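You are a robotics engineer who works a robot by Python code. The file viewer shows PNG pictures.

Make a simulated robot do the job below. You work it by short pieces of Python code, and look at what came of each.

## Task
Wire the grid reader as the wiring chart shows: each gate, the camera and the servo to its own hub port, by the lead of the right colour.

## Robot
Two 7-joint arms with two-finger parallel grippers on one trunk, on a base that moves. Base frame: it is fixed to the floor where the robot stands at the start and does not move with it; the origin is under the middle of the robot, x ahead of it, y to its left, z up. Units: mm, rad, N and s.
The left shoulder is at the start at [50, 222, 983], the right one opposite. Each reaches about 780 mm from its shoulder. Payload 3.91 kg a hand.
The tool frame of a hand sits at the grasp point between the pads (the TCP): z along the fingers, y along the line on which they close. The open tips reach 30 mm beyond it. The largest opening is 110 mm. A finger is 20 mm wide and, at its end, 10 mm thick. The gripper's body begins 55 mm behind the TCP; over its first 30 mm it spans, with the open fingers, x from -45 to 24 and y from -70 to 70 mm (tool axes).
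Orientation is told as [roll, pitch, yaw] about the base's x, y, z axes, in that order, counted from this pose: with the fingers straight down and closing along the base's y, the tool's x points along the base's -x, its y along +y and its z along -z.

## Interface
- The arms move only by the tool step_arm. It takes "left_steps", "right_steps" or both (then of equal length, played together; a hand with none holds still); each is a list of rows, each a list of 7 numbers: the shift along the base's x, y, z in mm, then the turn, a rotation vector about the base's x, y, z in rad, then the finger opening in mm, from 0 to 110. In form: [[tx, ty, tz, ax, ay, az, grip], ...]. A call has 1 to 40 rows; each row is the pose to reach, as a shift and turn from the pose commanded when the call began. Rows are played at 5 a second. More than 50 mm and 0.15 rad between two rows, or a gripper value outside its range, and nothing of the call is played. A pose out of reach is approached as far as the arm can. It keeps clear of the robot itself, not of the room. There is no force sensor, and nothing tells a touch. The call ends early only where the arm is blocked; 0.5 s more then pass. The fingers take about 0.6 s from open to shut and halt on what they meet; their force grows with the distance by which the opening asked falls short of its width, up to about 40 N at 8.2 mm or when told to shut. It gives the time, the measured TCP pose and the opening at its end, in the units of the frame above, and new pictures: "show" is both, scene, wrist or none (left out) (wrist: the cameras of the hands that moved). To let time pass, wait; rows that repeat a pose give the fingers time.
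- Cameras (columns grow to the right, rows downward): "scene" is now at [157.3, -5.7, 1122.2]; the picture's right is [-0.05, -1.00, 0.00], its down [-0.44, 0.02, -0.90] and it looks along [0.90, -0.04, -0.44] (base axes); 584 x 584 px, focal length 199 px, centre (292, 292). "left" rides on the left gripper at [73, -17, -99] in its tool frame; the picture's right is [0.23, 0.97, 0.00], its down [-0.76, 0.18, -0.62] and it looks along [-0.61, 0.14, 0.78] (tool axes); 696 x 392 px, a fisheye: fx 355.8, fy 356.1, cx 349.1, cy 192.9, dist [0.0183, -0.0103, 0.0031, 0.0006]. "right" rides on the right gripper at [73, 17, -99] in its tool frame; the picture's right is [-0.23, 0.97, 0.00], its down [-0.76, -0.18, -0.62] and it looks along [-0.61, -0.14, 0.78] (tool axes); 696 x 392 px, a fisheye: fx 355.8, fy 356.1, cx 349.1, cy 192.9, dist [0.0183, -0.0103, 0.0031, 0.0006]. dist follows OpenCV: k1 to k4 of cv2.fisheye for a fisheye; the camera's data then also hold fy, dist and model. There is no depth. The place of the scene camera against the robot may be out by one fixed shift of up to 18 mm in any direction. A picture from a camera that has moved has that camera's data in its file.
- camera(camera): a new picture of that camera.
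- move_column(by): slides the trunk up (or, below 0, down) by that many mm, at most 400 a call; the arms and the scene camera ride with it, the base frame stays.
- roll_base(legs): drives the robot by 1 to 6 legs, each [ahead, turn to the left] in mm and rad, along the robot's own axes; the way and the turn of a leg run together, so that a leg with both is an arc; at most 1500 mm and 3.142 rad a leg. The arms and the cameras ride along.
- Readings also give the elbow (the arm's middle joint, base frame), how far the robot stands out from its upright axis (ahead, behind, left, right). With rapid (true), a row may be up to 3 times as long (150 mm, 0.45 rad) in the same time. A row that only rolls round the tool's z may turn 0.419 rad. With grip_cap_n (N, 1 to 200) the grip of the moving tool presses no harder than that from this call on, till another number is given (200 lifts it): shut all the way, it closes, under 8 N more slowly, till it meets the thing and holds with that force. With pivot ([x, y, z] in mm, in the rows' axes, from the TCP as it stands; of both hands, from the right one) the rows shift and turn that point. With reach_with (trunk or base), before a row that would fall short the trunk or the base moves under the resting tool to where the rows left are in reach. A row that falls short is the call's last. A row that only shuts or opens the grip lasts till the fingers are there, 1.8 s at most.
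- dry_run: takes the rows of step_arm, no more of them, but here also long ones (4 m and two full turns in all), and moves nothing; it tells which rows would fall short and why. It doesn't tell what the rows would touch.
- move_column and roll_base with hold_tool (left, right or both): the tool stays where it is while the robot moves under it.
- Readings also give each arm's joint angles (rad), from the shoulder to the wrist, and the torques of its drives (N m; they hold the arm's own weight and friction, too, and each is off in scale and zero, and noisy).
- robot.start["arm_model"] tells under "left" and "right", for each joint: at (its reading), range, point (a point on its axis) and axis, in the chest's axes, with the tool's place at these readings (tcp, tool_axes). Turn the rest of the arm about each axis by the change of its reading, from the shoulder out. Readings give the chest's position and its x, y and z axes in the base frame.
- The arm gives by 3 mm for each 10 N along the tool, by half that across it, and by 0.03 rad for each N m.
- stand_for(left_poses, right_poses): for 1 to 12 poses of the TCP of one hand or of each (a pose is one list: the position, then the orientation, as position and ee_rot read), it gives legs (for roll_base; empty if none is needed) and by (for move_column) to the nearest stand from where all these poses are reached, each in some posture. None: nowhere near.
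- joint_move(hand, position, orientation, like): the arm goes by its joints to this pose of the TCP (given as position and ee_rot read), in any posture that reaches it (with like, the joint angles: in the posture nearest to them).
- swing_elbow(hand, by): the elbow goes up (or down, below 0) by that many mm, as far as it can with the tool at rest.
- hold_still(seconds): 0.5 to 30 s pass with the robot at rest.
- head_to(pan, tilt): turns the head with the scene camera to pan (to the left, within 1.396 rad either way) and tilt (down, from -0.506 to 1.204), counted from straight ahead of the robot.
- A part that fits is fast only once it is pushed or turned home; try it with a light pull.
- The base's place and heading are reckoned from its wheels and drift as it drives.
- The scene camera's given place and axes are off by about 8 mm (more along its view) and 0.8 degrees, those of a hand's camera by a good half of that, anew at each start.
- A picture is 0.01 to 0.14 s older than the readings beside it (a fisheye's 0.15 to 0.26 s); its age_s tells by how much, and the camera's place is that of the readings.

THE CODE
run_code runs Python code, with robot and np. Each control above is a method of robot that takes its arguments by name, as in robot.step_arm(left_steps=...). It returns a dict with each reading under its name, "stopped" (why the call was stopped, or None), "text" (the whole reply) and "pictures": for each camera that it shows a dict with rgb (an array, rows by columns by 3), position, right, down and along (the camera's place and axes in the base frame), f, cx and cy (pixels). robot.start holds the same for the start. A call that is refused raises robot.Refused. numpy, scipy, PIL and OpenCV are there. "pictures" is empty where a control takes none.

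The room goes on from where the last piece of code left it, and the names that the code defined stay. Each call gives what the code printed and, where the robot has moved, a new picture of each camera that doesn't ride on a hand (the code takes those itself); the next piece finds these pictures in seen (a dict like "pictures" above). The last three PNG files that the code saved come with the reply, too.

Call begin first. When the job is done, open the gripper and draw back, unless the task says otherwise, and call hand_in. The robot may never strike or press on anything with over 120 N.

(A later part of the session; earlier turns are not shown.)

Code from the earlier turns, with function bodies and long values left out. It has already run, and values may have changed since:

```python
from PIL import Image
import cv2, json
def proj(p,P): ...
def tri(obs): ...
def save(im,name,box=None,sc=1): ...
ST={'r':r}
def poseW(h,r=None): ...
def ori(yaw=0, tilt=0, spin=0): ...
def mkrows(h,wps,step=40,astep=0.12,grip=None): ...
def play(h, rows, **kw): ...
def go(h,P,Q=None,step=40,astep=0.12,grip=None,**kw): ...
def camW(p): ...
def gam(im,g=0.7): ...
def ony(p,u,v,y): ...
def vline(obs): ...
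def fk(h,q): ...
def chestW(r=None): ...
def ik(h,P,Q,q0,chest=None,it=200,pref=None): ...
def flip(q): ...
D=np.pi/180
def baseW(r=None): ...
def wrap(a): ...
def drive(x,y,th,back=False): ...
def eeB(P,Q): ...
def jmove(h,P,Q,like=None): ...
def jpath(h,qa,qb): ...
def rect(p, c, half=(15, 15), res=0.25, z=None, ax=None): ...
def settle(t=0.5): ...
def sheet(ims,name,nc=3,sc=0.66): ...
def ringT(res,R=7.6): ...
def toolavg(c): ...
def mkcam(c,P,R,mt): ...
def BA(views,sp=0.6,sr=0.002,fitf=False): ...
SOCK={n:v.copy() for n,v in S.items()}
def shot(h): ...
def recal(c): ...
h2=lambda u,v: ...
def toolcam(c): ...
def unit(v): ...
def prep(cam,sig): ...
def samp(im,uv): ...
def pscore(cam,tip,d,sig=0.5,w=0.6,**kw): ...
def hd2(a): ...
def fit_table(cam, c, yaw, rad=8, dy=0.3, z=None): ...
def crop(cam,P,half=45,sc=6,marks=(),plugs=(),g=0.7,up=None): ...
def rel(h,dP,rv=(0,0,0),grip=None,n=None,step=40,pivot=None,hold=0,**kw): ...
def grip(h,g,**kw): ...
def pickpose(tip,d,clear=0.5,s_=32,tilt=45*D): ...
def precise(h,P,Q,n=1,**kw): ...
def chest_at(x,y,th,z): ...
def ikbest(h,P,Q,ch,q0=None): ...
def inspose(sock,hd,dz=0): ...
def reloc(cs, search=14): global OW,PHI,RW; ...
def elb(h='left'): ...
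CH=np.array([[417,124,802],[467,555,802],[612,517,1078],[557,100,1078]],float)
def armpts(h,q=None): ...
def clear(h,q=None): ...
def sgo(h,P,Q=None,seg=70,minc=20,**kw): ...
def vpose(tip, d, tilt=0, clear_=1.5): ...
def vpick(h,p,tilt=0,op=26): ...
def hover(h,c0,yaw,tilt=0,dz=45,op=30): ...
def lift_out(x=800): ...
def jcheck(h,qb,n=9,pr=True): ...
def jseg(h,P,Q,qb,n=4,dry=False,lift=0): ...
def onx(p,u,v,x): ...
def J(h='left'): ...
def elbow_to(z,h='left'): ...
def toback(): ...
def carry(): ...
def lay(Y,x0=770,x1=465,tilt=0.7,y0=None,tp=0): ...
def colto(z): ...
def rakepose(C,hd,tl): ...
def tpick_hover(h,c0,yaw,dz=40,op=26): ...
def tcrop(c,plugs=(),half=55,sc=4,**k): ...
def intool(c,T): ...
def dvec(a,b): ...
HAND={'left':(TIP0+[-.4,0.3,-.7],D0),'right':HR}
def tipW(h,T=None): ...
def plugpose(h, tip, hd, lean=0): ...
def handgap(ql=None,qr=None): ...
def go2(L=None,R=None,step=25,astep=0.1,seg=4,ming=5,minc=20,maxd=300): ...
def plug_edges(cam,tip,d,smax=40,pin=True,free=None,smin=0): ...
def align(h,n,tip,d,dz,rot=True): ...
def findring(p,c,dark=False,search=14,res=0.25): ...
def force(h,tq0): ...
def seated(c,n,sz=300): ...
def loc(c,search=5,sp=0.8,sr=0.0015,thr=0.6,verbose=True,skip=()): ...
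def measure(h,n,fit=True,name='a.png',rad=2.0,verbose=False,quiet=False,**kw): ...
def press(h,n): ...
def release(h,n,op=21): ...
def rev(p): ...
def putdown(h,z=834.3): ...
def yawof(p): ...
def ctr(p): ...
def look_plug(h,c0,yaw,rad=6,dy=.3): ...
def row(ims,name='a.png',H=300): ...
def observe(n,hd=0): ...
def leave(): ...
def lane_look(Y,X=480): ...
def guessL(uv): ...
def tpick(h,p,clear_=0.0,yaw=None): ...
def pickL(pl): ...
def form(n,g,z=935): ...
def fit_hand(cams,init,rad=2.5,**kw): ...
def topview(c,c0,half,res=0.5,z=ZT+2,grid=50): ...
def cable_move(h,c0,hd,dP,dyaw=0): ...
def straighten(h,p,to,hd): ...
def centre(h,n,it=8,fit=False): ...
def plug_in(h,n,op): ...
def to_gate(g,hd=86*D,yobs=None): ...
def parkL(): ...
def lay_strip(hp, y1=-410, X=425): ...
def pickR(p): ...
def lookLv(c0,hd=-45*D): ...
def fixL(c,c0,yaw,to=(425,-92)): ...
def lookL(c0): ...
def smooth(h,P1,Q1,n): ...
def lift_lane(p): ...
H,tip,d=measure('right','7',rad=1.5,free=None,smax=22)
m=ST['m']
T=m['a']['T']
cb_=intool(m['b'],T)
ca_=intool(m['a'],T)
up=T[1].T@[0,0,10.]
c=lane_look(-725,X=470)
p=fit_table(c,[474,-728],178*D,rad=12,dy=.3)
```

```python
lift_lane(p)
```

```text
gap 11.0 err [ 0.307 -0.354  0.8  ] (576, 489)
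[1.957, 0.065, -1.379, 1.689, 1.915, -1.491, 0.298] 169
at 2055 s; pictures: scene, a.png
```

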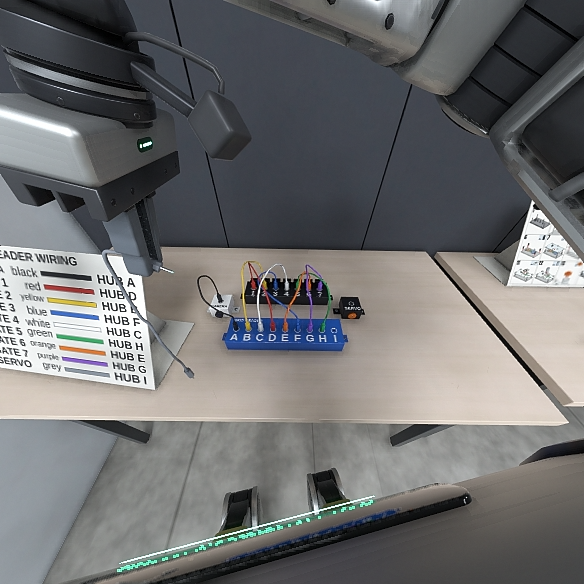

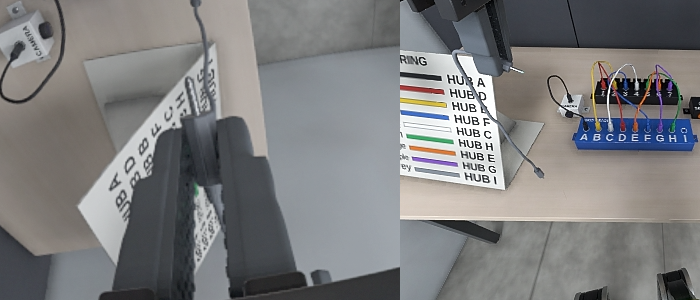

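```python
hp,e=tri([(ST['hang'][0],346,2),(ST['hang'][1],189,373)]);print(hp,e)
pr=lay_strip(hp)
```

```text
[408.504   4.466 926.046] [array([-0.4, -0.5]), array([-0.4,  0.1])]
touchdown z 1088.1541404757238 x0 419.3327546581123
plug centre [ 426.942 -411.445] yaw deg -91.7 score 2.97
at 2072 s; pictures: scene, a.png
```

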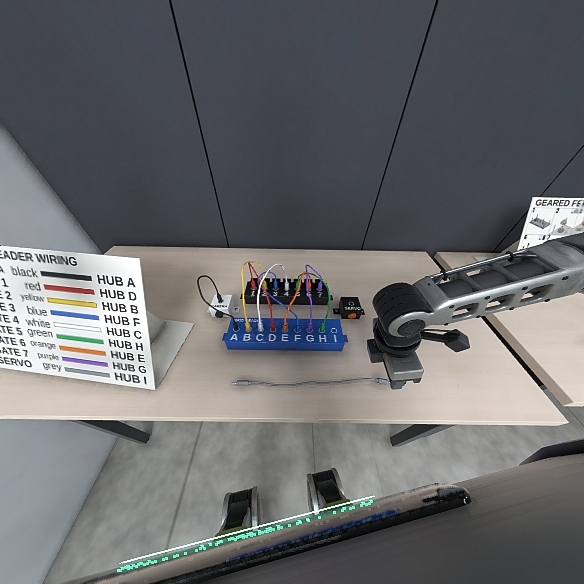

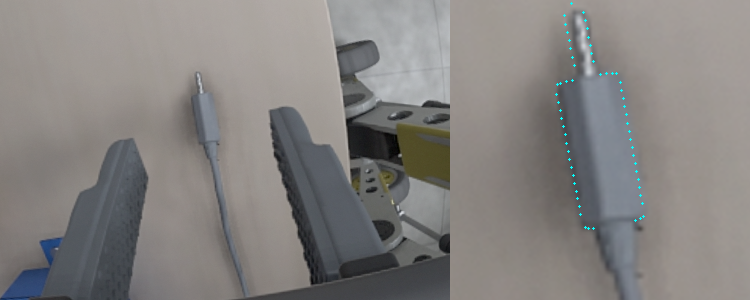

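```python
g=guessL((242,383))+[-14,-24,0];print(g)
imR=pickR(pr)
c=lookL(g);pl=fit_table(c,g[:2],90*D,rad=16)
row([imR,gam(c)[:300,100:600],crop(c,ctr(pl),50,3,plugs=[pl])])
```

```text
[419.743 -94.412 807.4  ]
plug centre [ 426.761 -411.63 ] yaw deg -92.9 score 2.91
plug centre [ 426.822 -412.214] yaw deg -92.3 score 2.71
pre-close err [-0.51  -0.739  0.401]
gap 11.0
plug centre [418.949 -97.098] yaw deg 91.5 score 3.27
at 2088 s; pictures: scene, a.png
```

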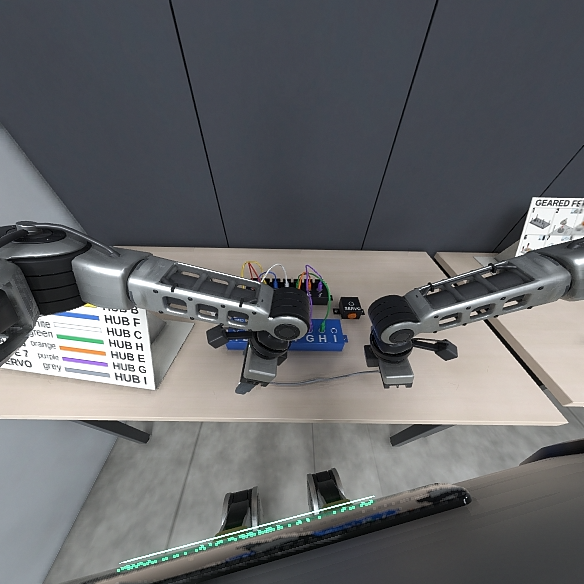

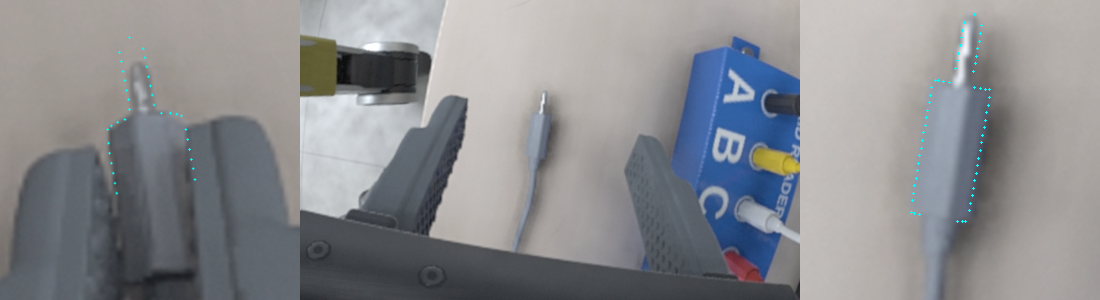

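```python
imL=pickL(pl)
HAND['right']=(np.array([11.3,-0.2,53.]),dvec(29*D,0.5*D))
form('I','servo',z=915)
go2(L=plugpose('left',SOCK['I']+[-12,0,45],0),R=plugpose('right',[660,-410,885],100*D))
go2(L=plugpose('left',SOCK['I']+[-1,0,18],0),R=plugpose('right',[670,-400,862],100*D));print(J())
H,tip,d=measure('left','I',rad=3.5);row([imL]+ST['m']['ims']);save(np.vstack([gam(ST['m']['a'])[:300],gam(ST['m']['b'])[:300]]),'b.png')
```

```text
yaw 91.46094186987351 used 91.46094186987351
plug centre [418.364 -96.808] yaw deg 92.2 score 3.31
plug centre [419.598 -96.921] yaw deg 93.0 score 3.21
pre-close err [-0.278 -0.302 -1.556]
gap 10.7
tips [ 437. -134.  830.] [ 445. -419.  827.] tail dist 226.0 gap 156 chart 108 grips 10.7 11.0
tips [ 447. -169.  883.] [ 481. -396.  892.] tail dist 208.0 gap 178 chart 130 grips 10.7 11.0
tips [ 495. -308.  914.] [ 591. -473.  914.] tail dist 191.0 gap 133 chart 141 grips 10.7 11.0
tips [ 536. -307.  884.] [ 659. -410.  885.] tail dist 160.0 gap 121 chart 123 grips 10.7 11.0
tips [ 547. -309.  858.] [ 673. -400.  863.] tail dist 155.0 gap 116 chart 121 grips 10.7 11.0
[1.187, -0.255, -1.688, 1.599, 0.386, -1.656, 1.662]
in hand [18.2  0.1 48.7] pitch 47.8 yaw -0.2 sc 3.88 | I tip - socket [-2.12 -0.71 17.66] lean [-0.9 -0.4] rings Is s
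at 2110 s; pictures: scene, a.png, b.png
```

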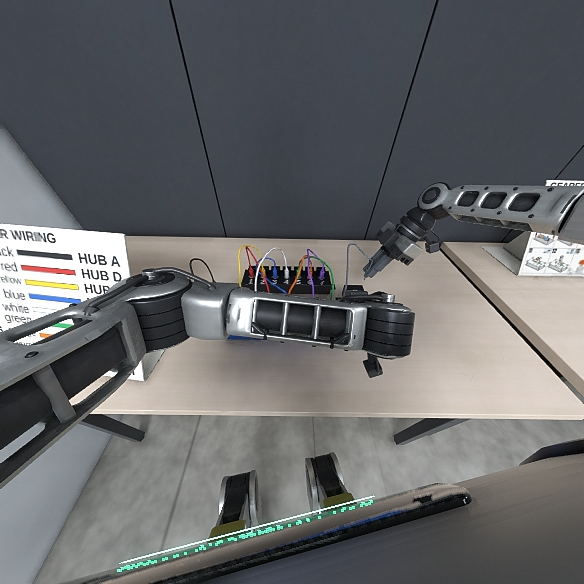

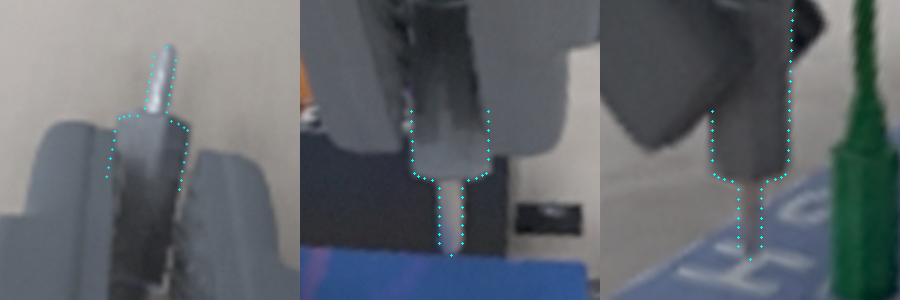

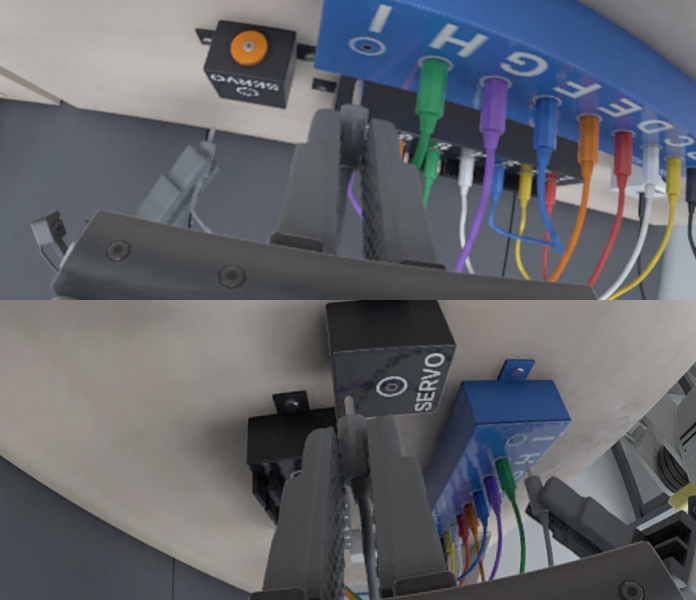

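```python
m=ST['m'];HAND['left']=m['H'];align('left','I',m['tip'],m['d'],3)
assert centre('left','I')
m=ST['m'];print(findring(m['b'],SOCK['I'],search=5))
row([crop(m['a'],SOCK['I']+[0,0,8],45,5,marks=[SOCK['I'],m['tip']],up=[0,0,10]),crop(m['b'],SOCK['I']+[0,0,8],28,8,marks=[SOCK['I'],m['tip']],up=[0,0,10],g=1.0)],H=448)
```

```text
I tip - socket [-0.82 -0.05  3.84] lean [-0.1 -0.1] rings I s
I tip - socket [-0.27 -0.28  3.46] lean [-0.1 -0.1] rings I s
(array([516.227, 139.801]), 0.5244675278663635, array([ 547.909, -308.486,  839.5  ]))
at 2112 s; pictures: scene, a.png
```

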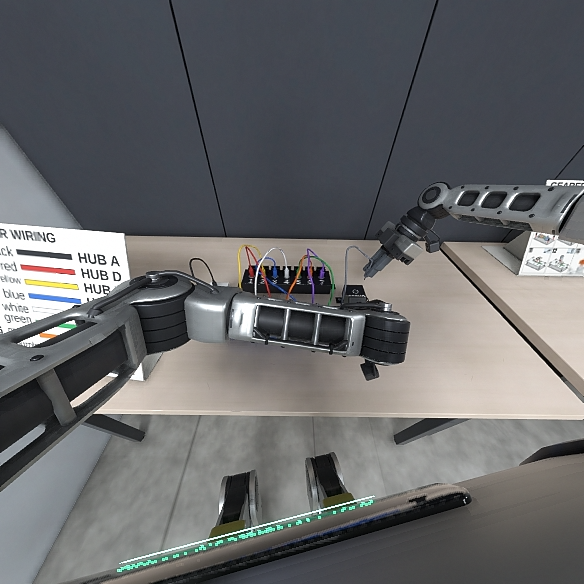

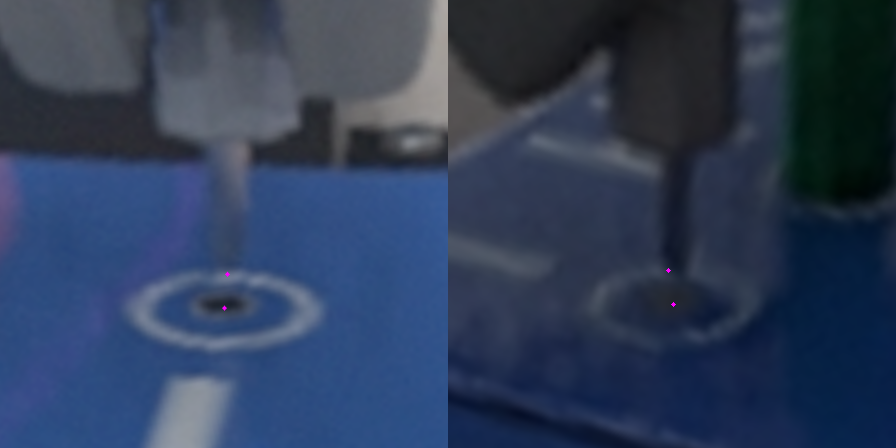

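```python
press('left','I');release('left','I',op=18);save(np.array(Image.open('a.png')),'b.png')
P,R=poseW('left');go2(L=([485,P[1],P[2]+8],R));go2(L=([485,-335,930],ori(-18*D,0.55)));grip('left',110)
go2(R=plugpose('right',SOCK['servo']+[0,-2,20],88*D))
H,tip,d=measure('right','servo',rad=2.5,free=None,smax=22)
m=ST['m'];T=m['a']['T'];cb_=intool(m['b'],T);ca_=intool(m['a'],T);up=T[1].T@[0,0,10.]
row([crop(ca_,H[0]-14*H[1],50,4,plugs=[(*H,dict(smax=22))],up=up),crop(cb_,H[0]-14*H[1],28,7.1,plugs=[(*H,dict(smax=22))],up=up),gam(m['b'])[:300,150:550]],H=400)
```

```text
cmd -5.0 tip [-1.   0.1 -3.7] lean [0.  0.1] F [-1.3  2.4  3.3] None
  cmd -15.0 tip [ -1.4   0.  -10. ] lean [0.5 0. ] F [-2.2  4.  12. ] None
  cmd -17.5 tip [ -0.2  -0.4 -13.7] lean [0.3 0.1] F [-2.   3.7  9.6] None
  cmd -20.0 tip [ -0.6   0.4 -13.7] lean [0.5 0. ] F [-2.3  4.  12.6] None
  cmd -22.5 tip [ -0.6  -0.2 -13.8] lean [ 1. -0.] F [-2.2  4.8 18.2] None
  cmd -12.0 tip [ -0.6  -0.1 -13.8] lean [-0.3 -0.1] F [-0.2 -0.1 -3.5] None
tips [ 509. -308.  849.] [ 673. -401.  862.] tail dist 188.0 gap 150 chart 126 grips 18.1 11.0
tips [ 494. -341.  881.] [ 673. -401.  862.] tail dist 175.0 gap 137 chart 123 grips 18.1 11.0
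tips [ 494. -341.  881.] [ 648. -378.  860.] tail dist 146.0 gap 95 chart 123 grips 110.0 11.0
in hand [11.4 -0.4 52.4] pitch 25.8 yaw 1.2 sc 2.58 | servo tip - socket [-0.7  -1.92 20.46] lean [-0.5  3. ] rings s s
at 2130 s; pictures: scene, b.png, a.png
```

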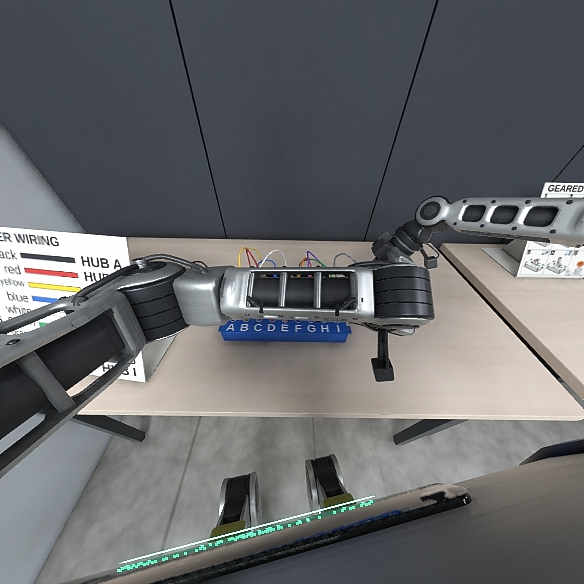

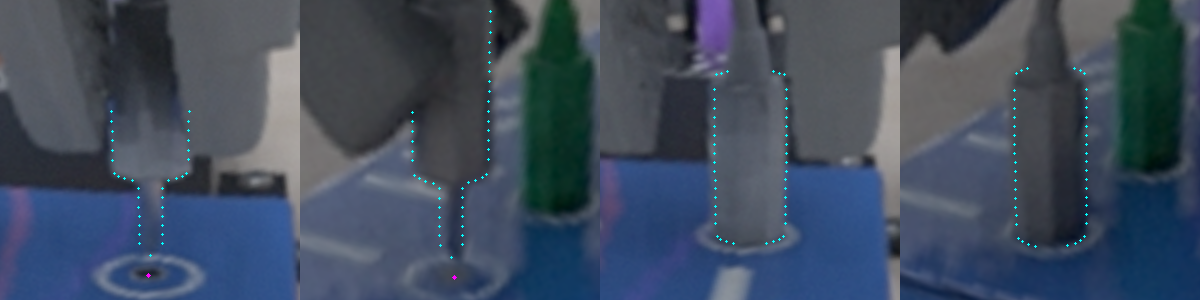

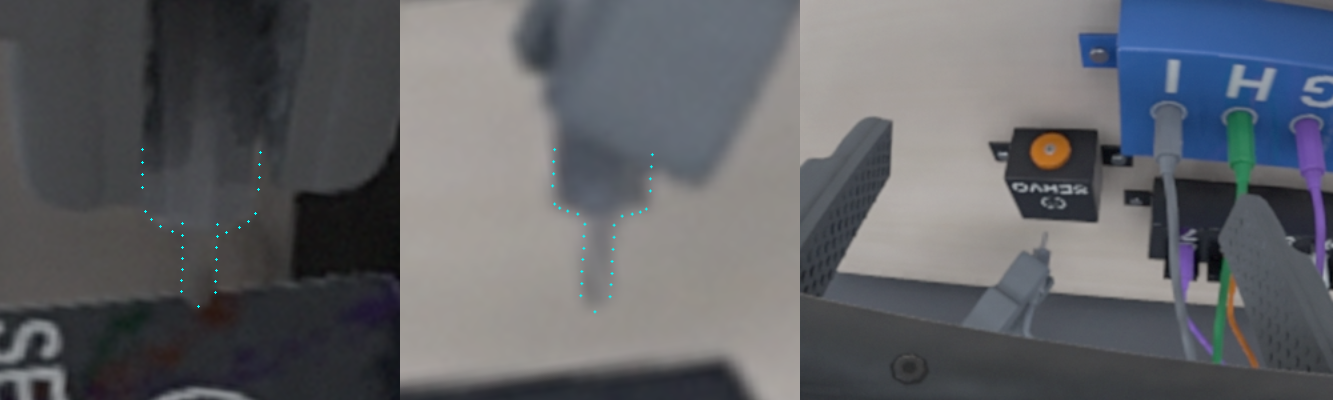

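```python
m=ST['m'];HAND['right']=(m['H'][0],dvec(26.3*D,0.8*D));align('right','servo',*tipW('right',m['a']['T']),3)
assert centre('right','servo')
m=ST['m'];row([crop(m['a'],SOCK['servo']+[0,0,8],45,5,marks=[SOCK['servo'],m['tip']],up=[0,0,10],g=.55),crop(m['b'],SOCK['servo']+[0,0,8],25,9,marks=[SOCK['servo'],m['tip']],up=[0,0,10])],name='c.png',H=400)
press('right','servo');release('right','servo',op=24)
```

```text
servo tip - socket [-0.08  0.28  2.72] lean [-0.1  0. ] rings s s
  cmd -5.0 tip [-1.   0.9 -4.1] lean [-0.1  0.1] F [-0.  -0.3  3.1] None
  cmd -15.0 tip [ 0.3  0.4 -9.7] lean [-0.   0.3] F [-1.7 -0.8  9.4] None
  cmd -17.5 tip [  0.6   0.9 -13.5] lean [0.  0.3] F [-1.6 -0.9  9.4] None
  cmd -20.0 tip [ -0.6   1.4 -14.5] lean [-0.1  0.3] F [-1.8 -1.  10.2] None
  cmd -22.5 tip [ -0.6   1.5 -14.5] lean [-0.1  0.4] F [-2.9 -1.9 15.1] None
  cmd -12.0 tip [ -0.9   0.6 -14.6] lean [-0.5  0. ] F [-1.   2.8 -6. ] None
at 2143 s; pictures: scene, c.png, a.png
```

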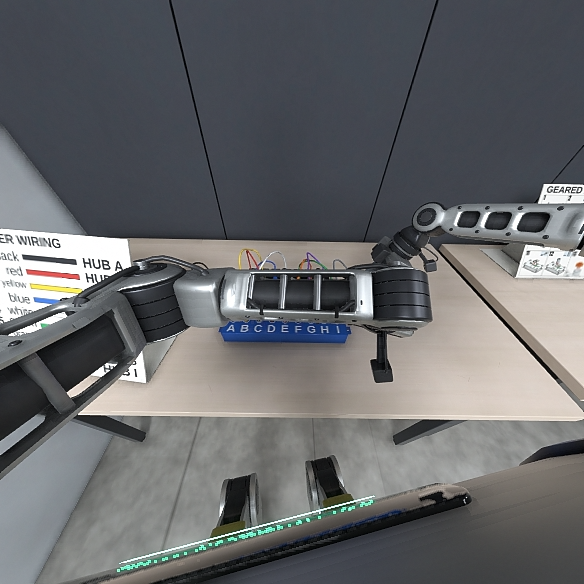

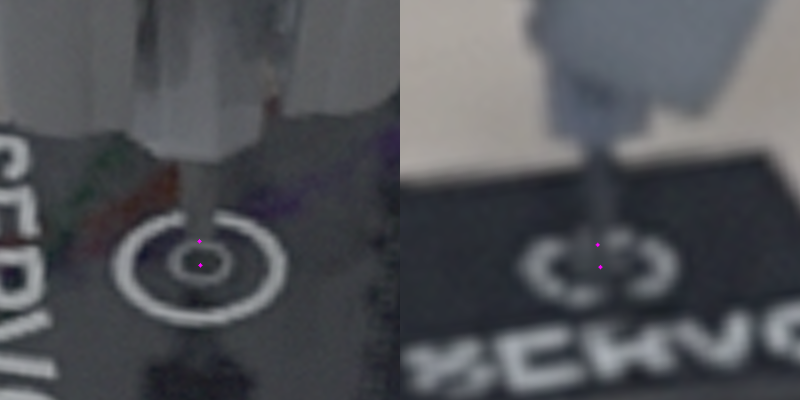

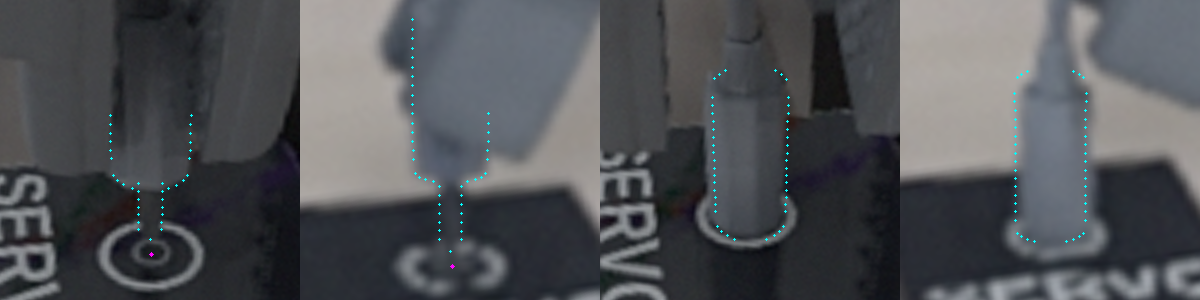

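```python
P,R=poseW('right');sgo('right',P+[0,-50,15],R,seg=110);sgo('right',[640,-540,1000],ori(85*D,0.3),seg=110,grip=110)
V=[]
for y in(-265,-170,-85):
    sgo('left',[482,y,880],ori(0,0.85),seg=110);settle();V.append(shot('left'))
def upright(c,Pc,w,h,sc):
    # virtual upright pinhole view centred on Pc
    f=unit(Pc-c['position']);r=unit(np.cross(f,[0,0,1.]));dn=np.cross(f,r)
    U,Vv=np.meshgrid((np.arange(w)-w/2)/sc,(np.arange(h)-h/2)/sc)
    m=proj(c,Pc+U[...,None]*r+Vv[...,None]*dn).astype(np.float32);return gam(cv2.remap(c['rgb'],m[...,0],m[...,1],cv2.INTER_CUBIC))
save(np.vstack([upright(c,np.array([548,y,852.]),1100,300,5) for c,y in zip(V[::-1],(-100,-180,-260))]),'a.png')
```

```text
at 2152 s; pictures: scene, a.png
```

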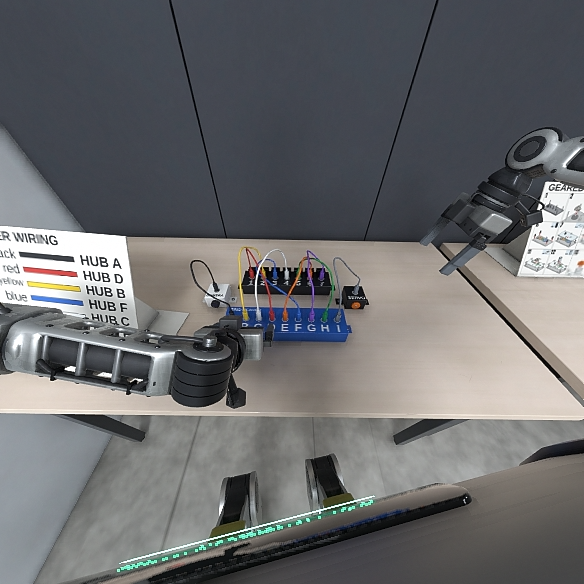

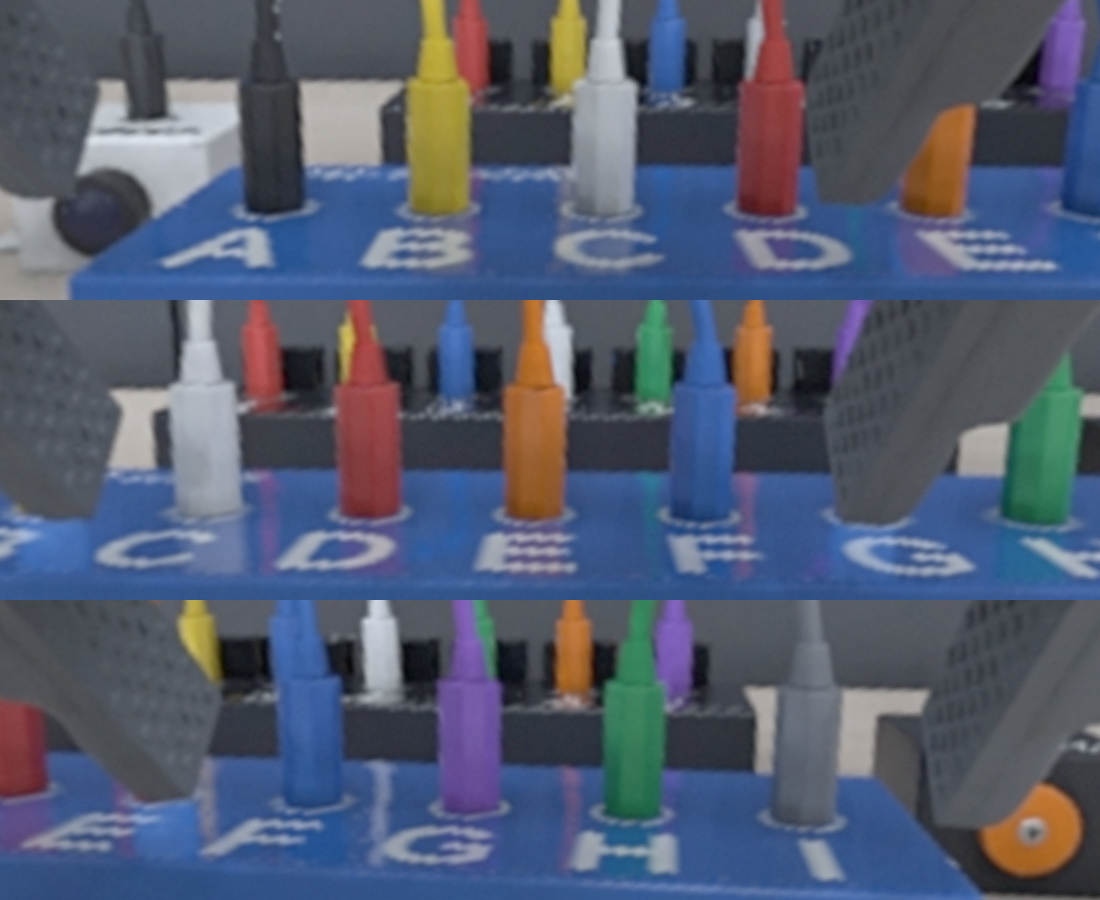

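```python
V=[]
for y in(-70,-250):
    sgo('left',[490,y,925],ori(0,0.62),seg=110);settle();V.append(shot('left'))
save(np.vstack([upright(c,np.array([700,y,850.]),1200,300,3.6) for c,y in zip(V,(-70,-270))]),'a.png')
sgo('left',[440,-100,1000],ori(-10*D,0.15),seg=110);sgo('left',[390,110,1110],ori(-60*D,0.1),seg=110);sgo('left',[320,220,1130],ori(-45*D,0.1),seg=110)
sgo('right',[470,-600,1100],ori(70*D,0.1),seg=110);colto(1200);r=settle(3)
print(r['left_finger_gap'],r['right_finger_gap'],poseW('left')[0],poseW('right')[0])
sc1=shot('scene');im=gam(sc1,.9).copy()
for X in CH:
    u=proj(sc1,X);cv2.circle(im,(int(u[0]),int(u[1])),2,(255,0,255),-1)
save(im,'b.png',(0,230,420,430),3.2)
```

```text
110.0 109.9 [ 318.48   219.473 1173.   ] [ 471.809 -598.047 1146.3  ]
at 2171 s; pictures: scene, a.png, b.png
```

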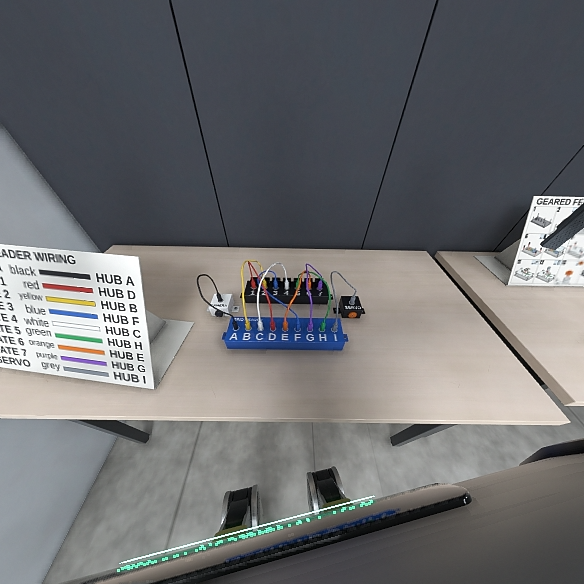

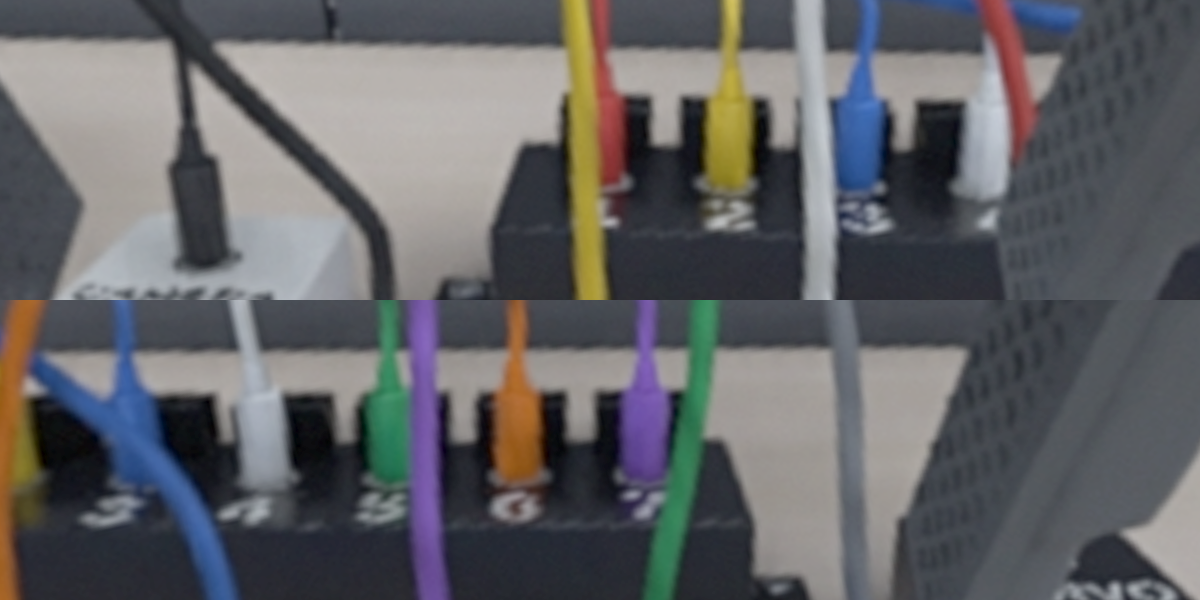

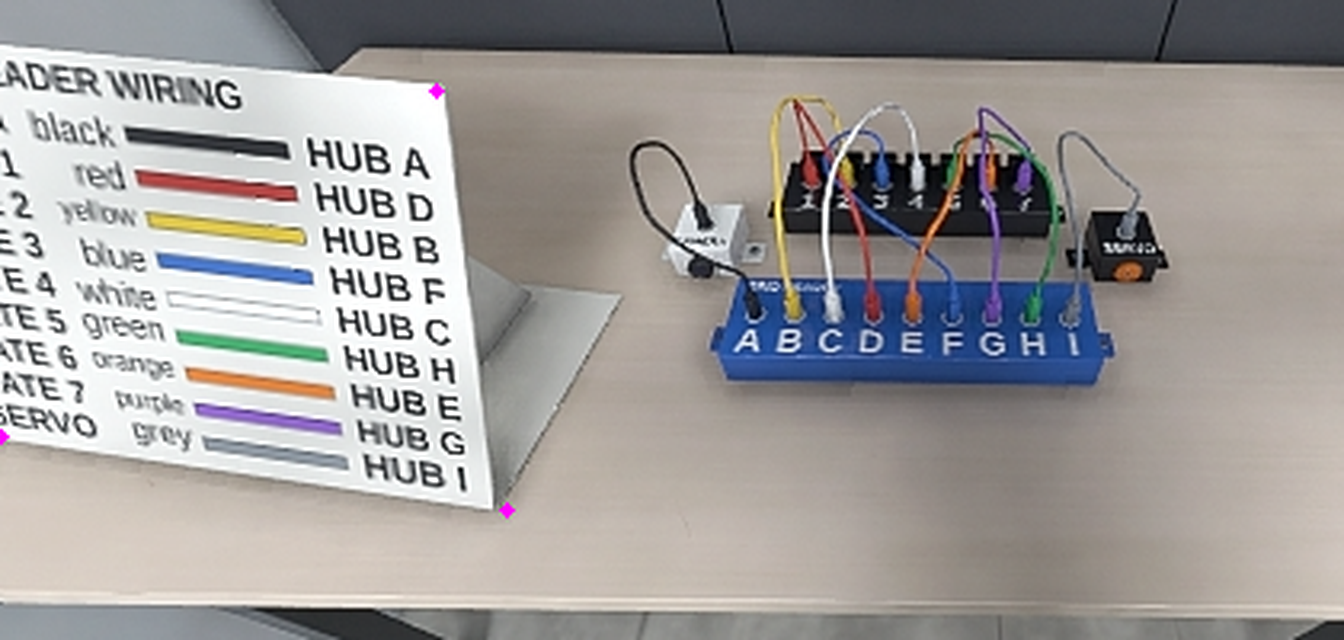

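Request:
hand_in()

```text
Handed in.
```

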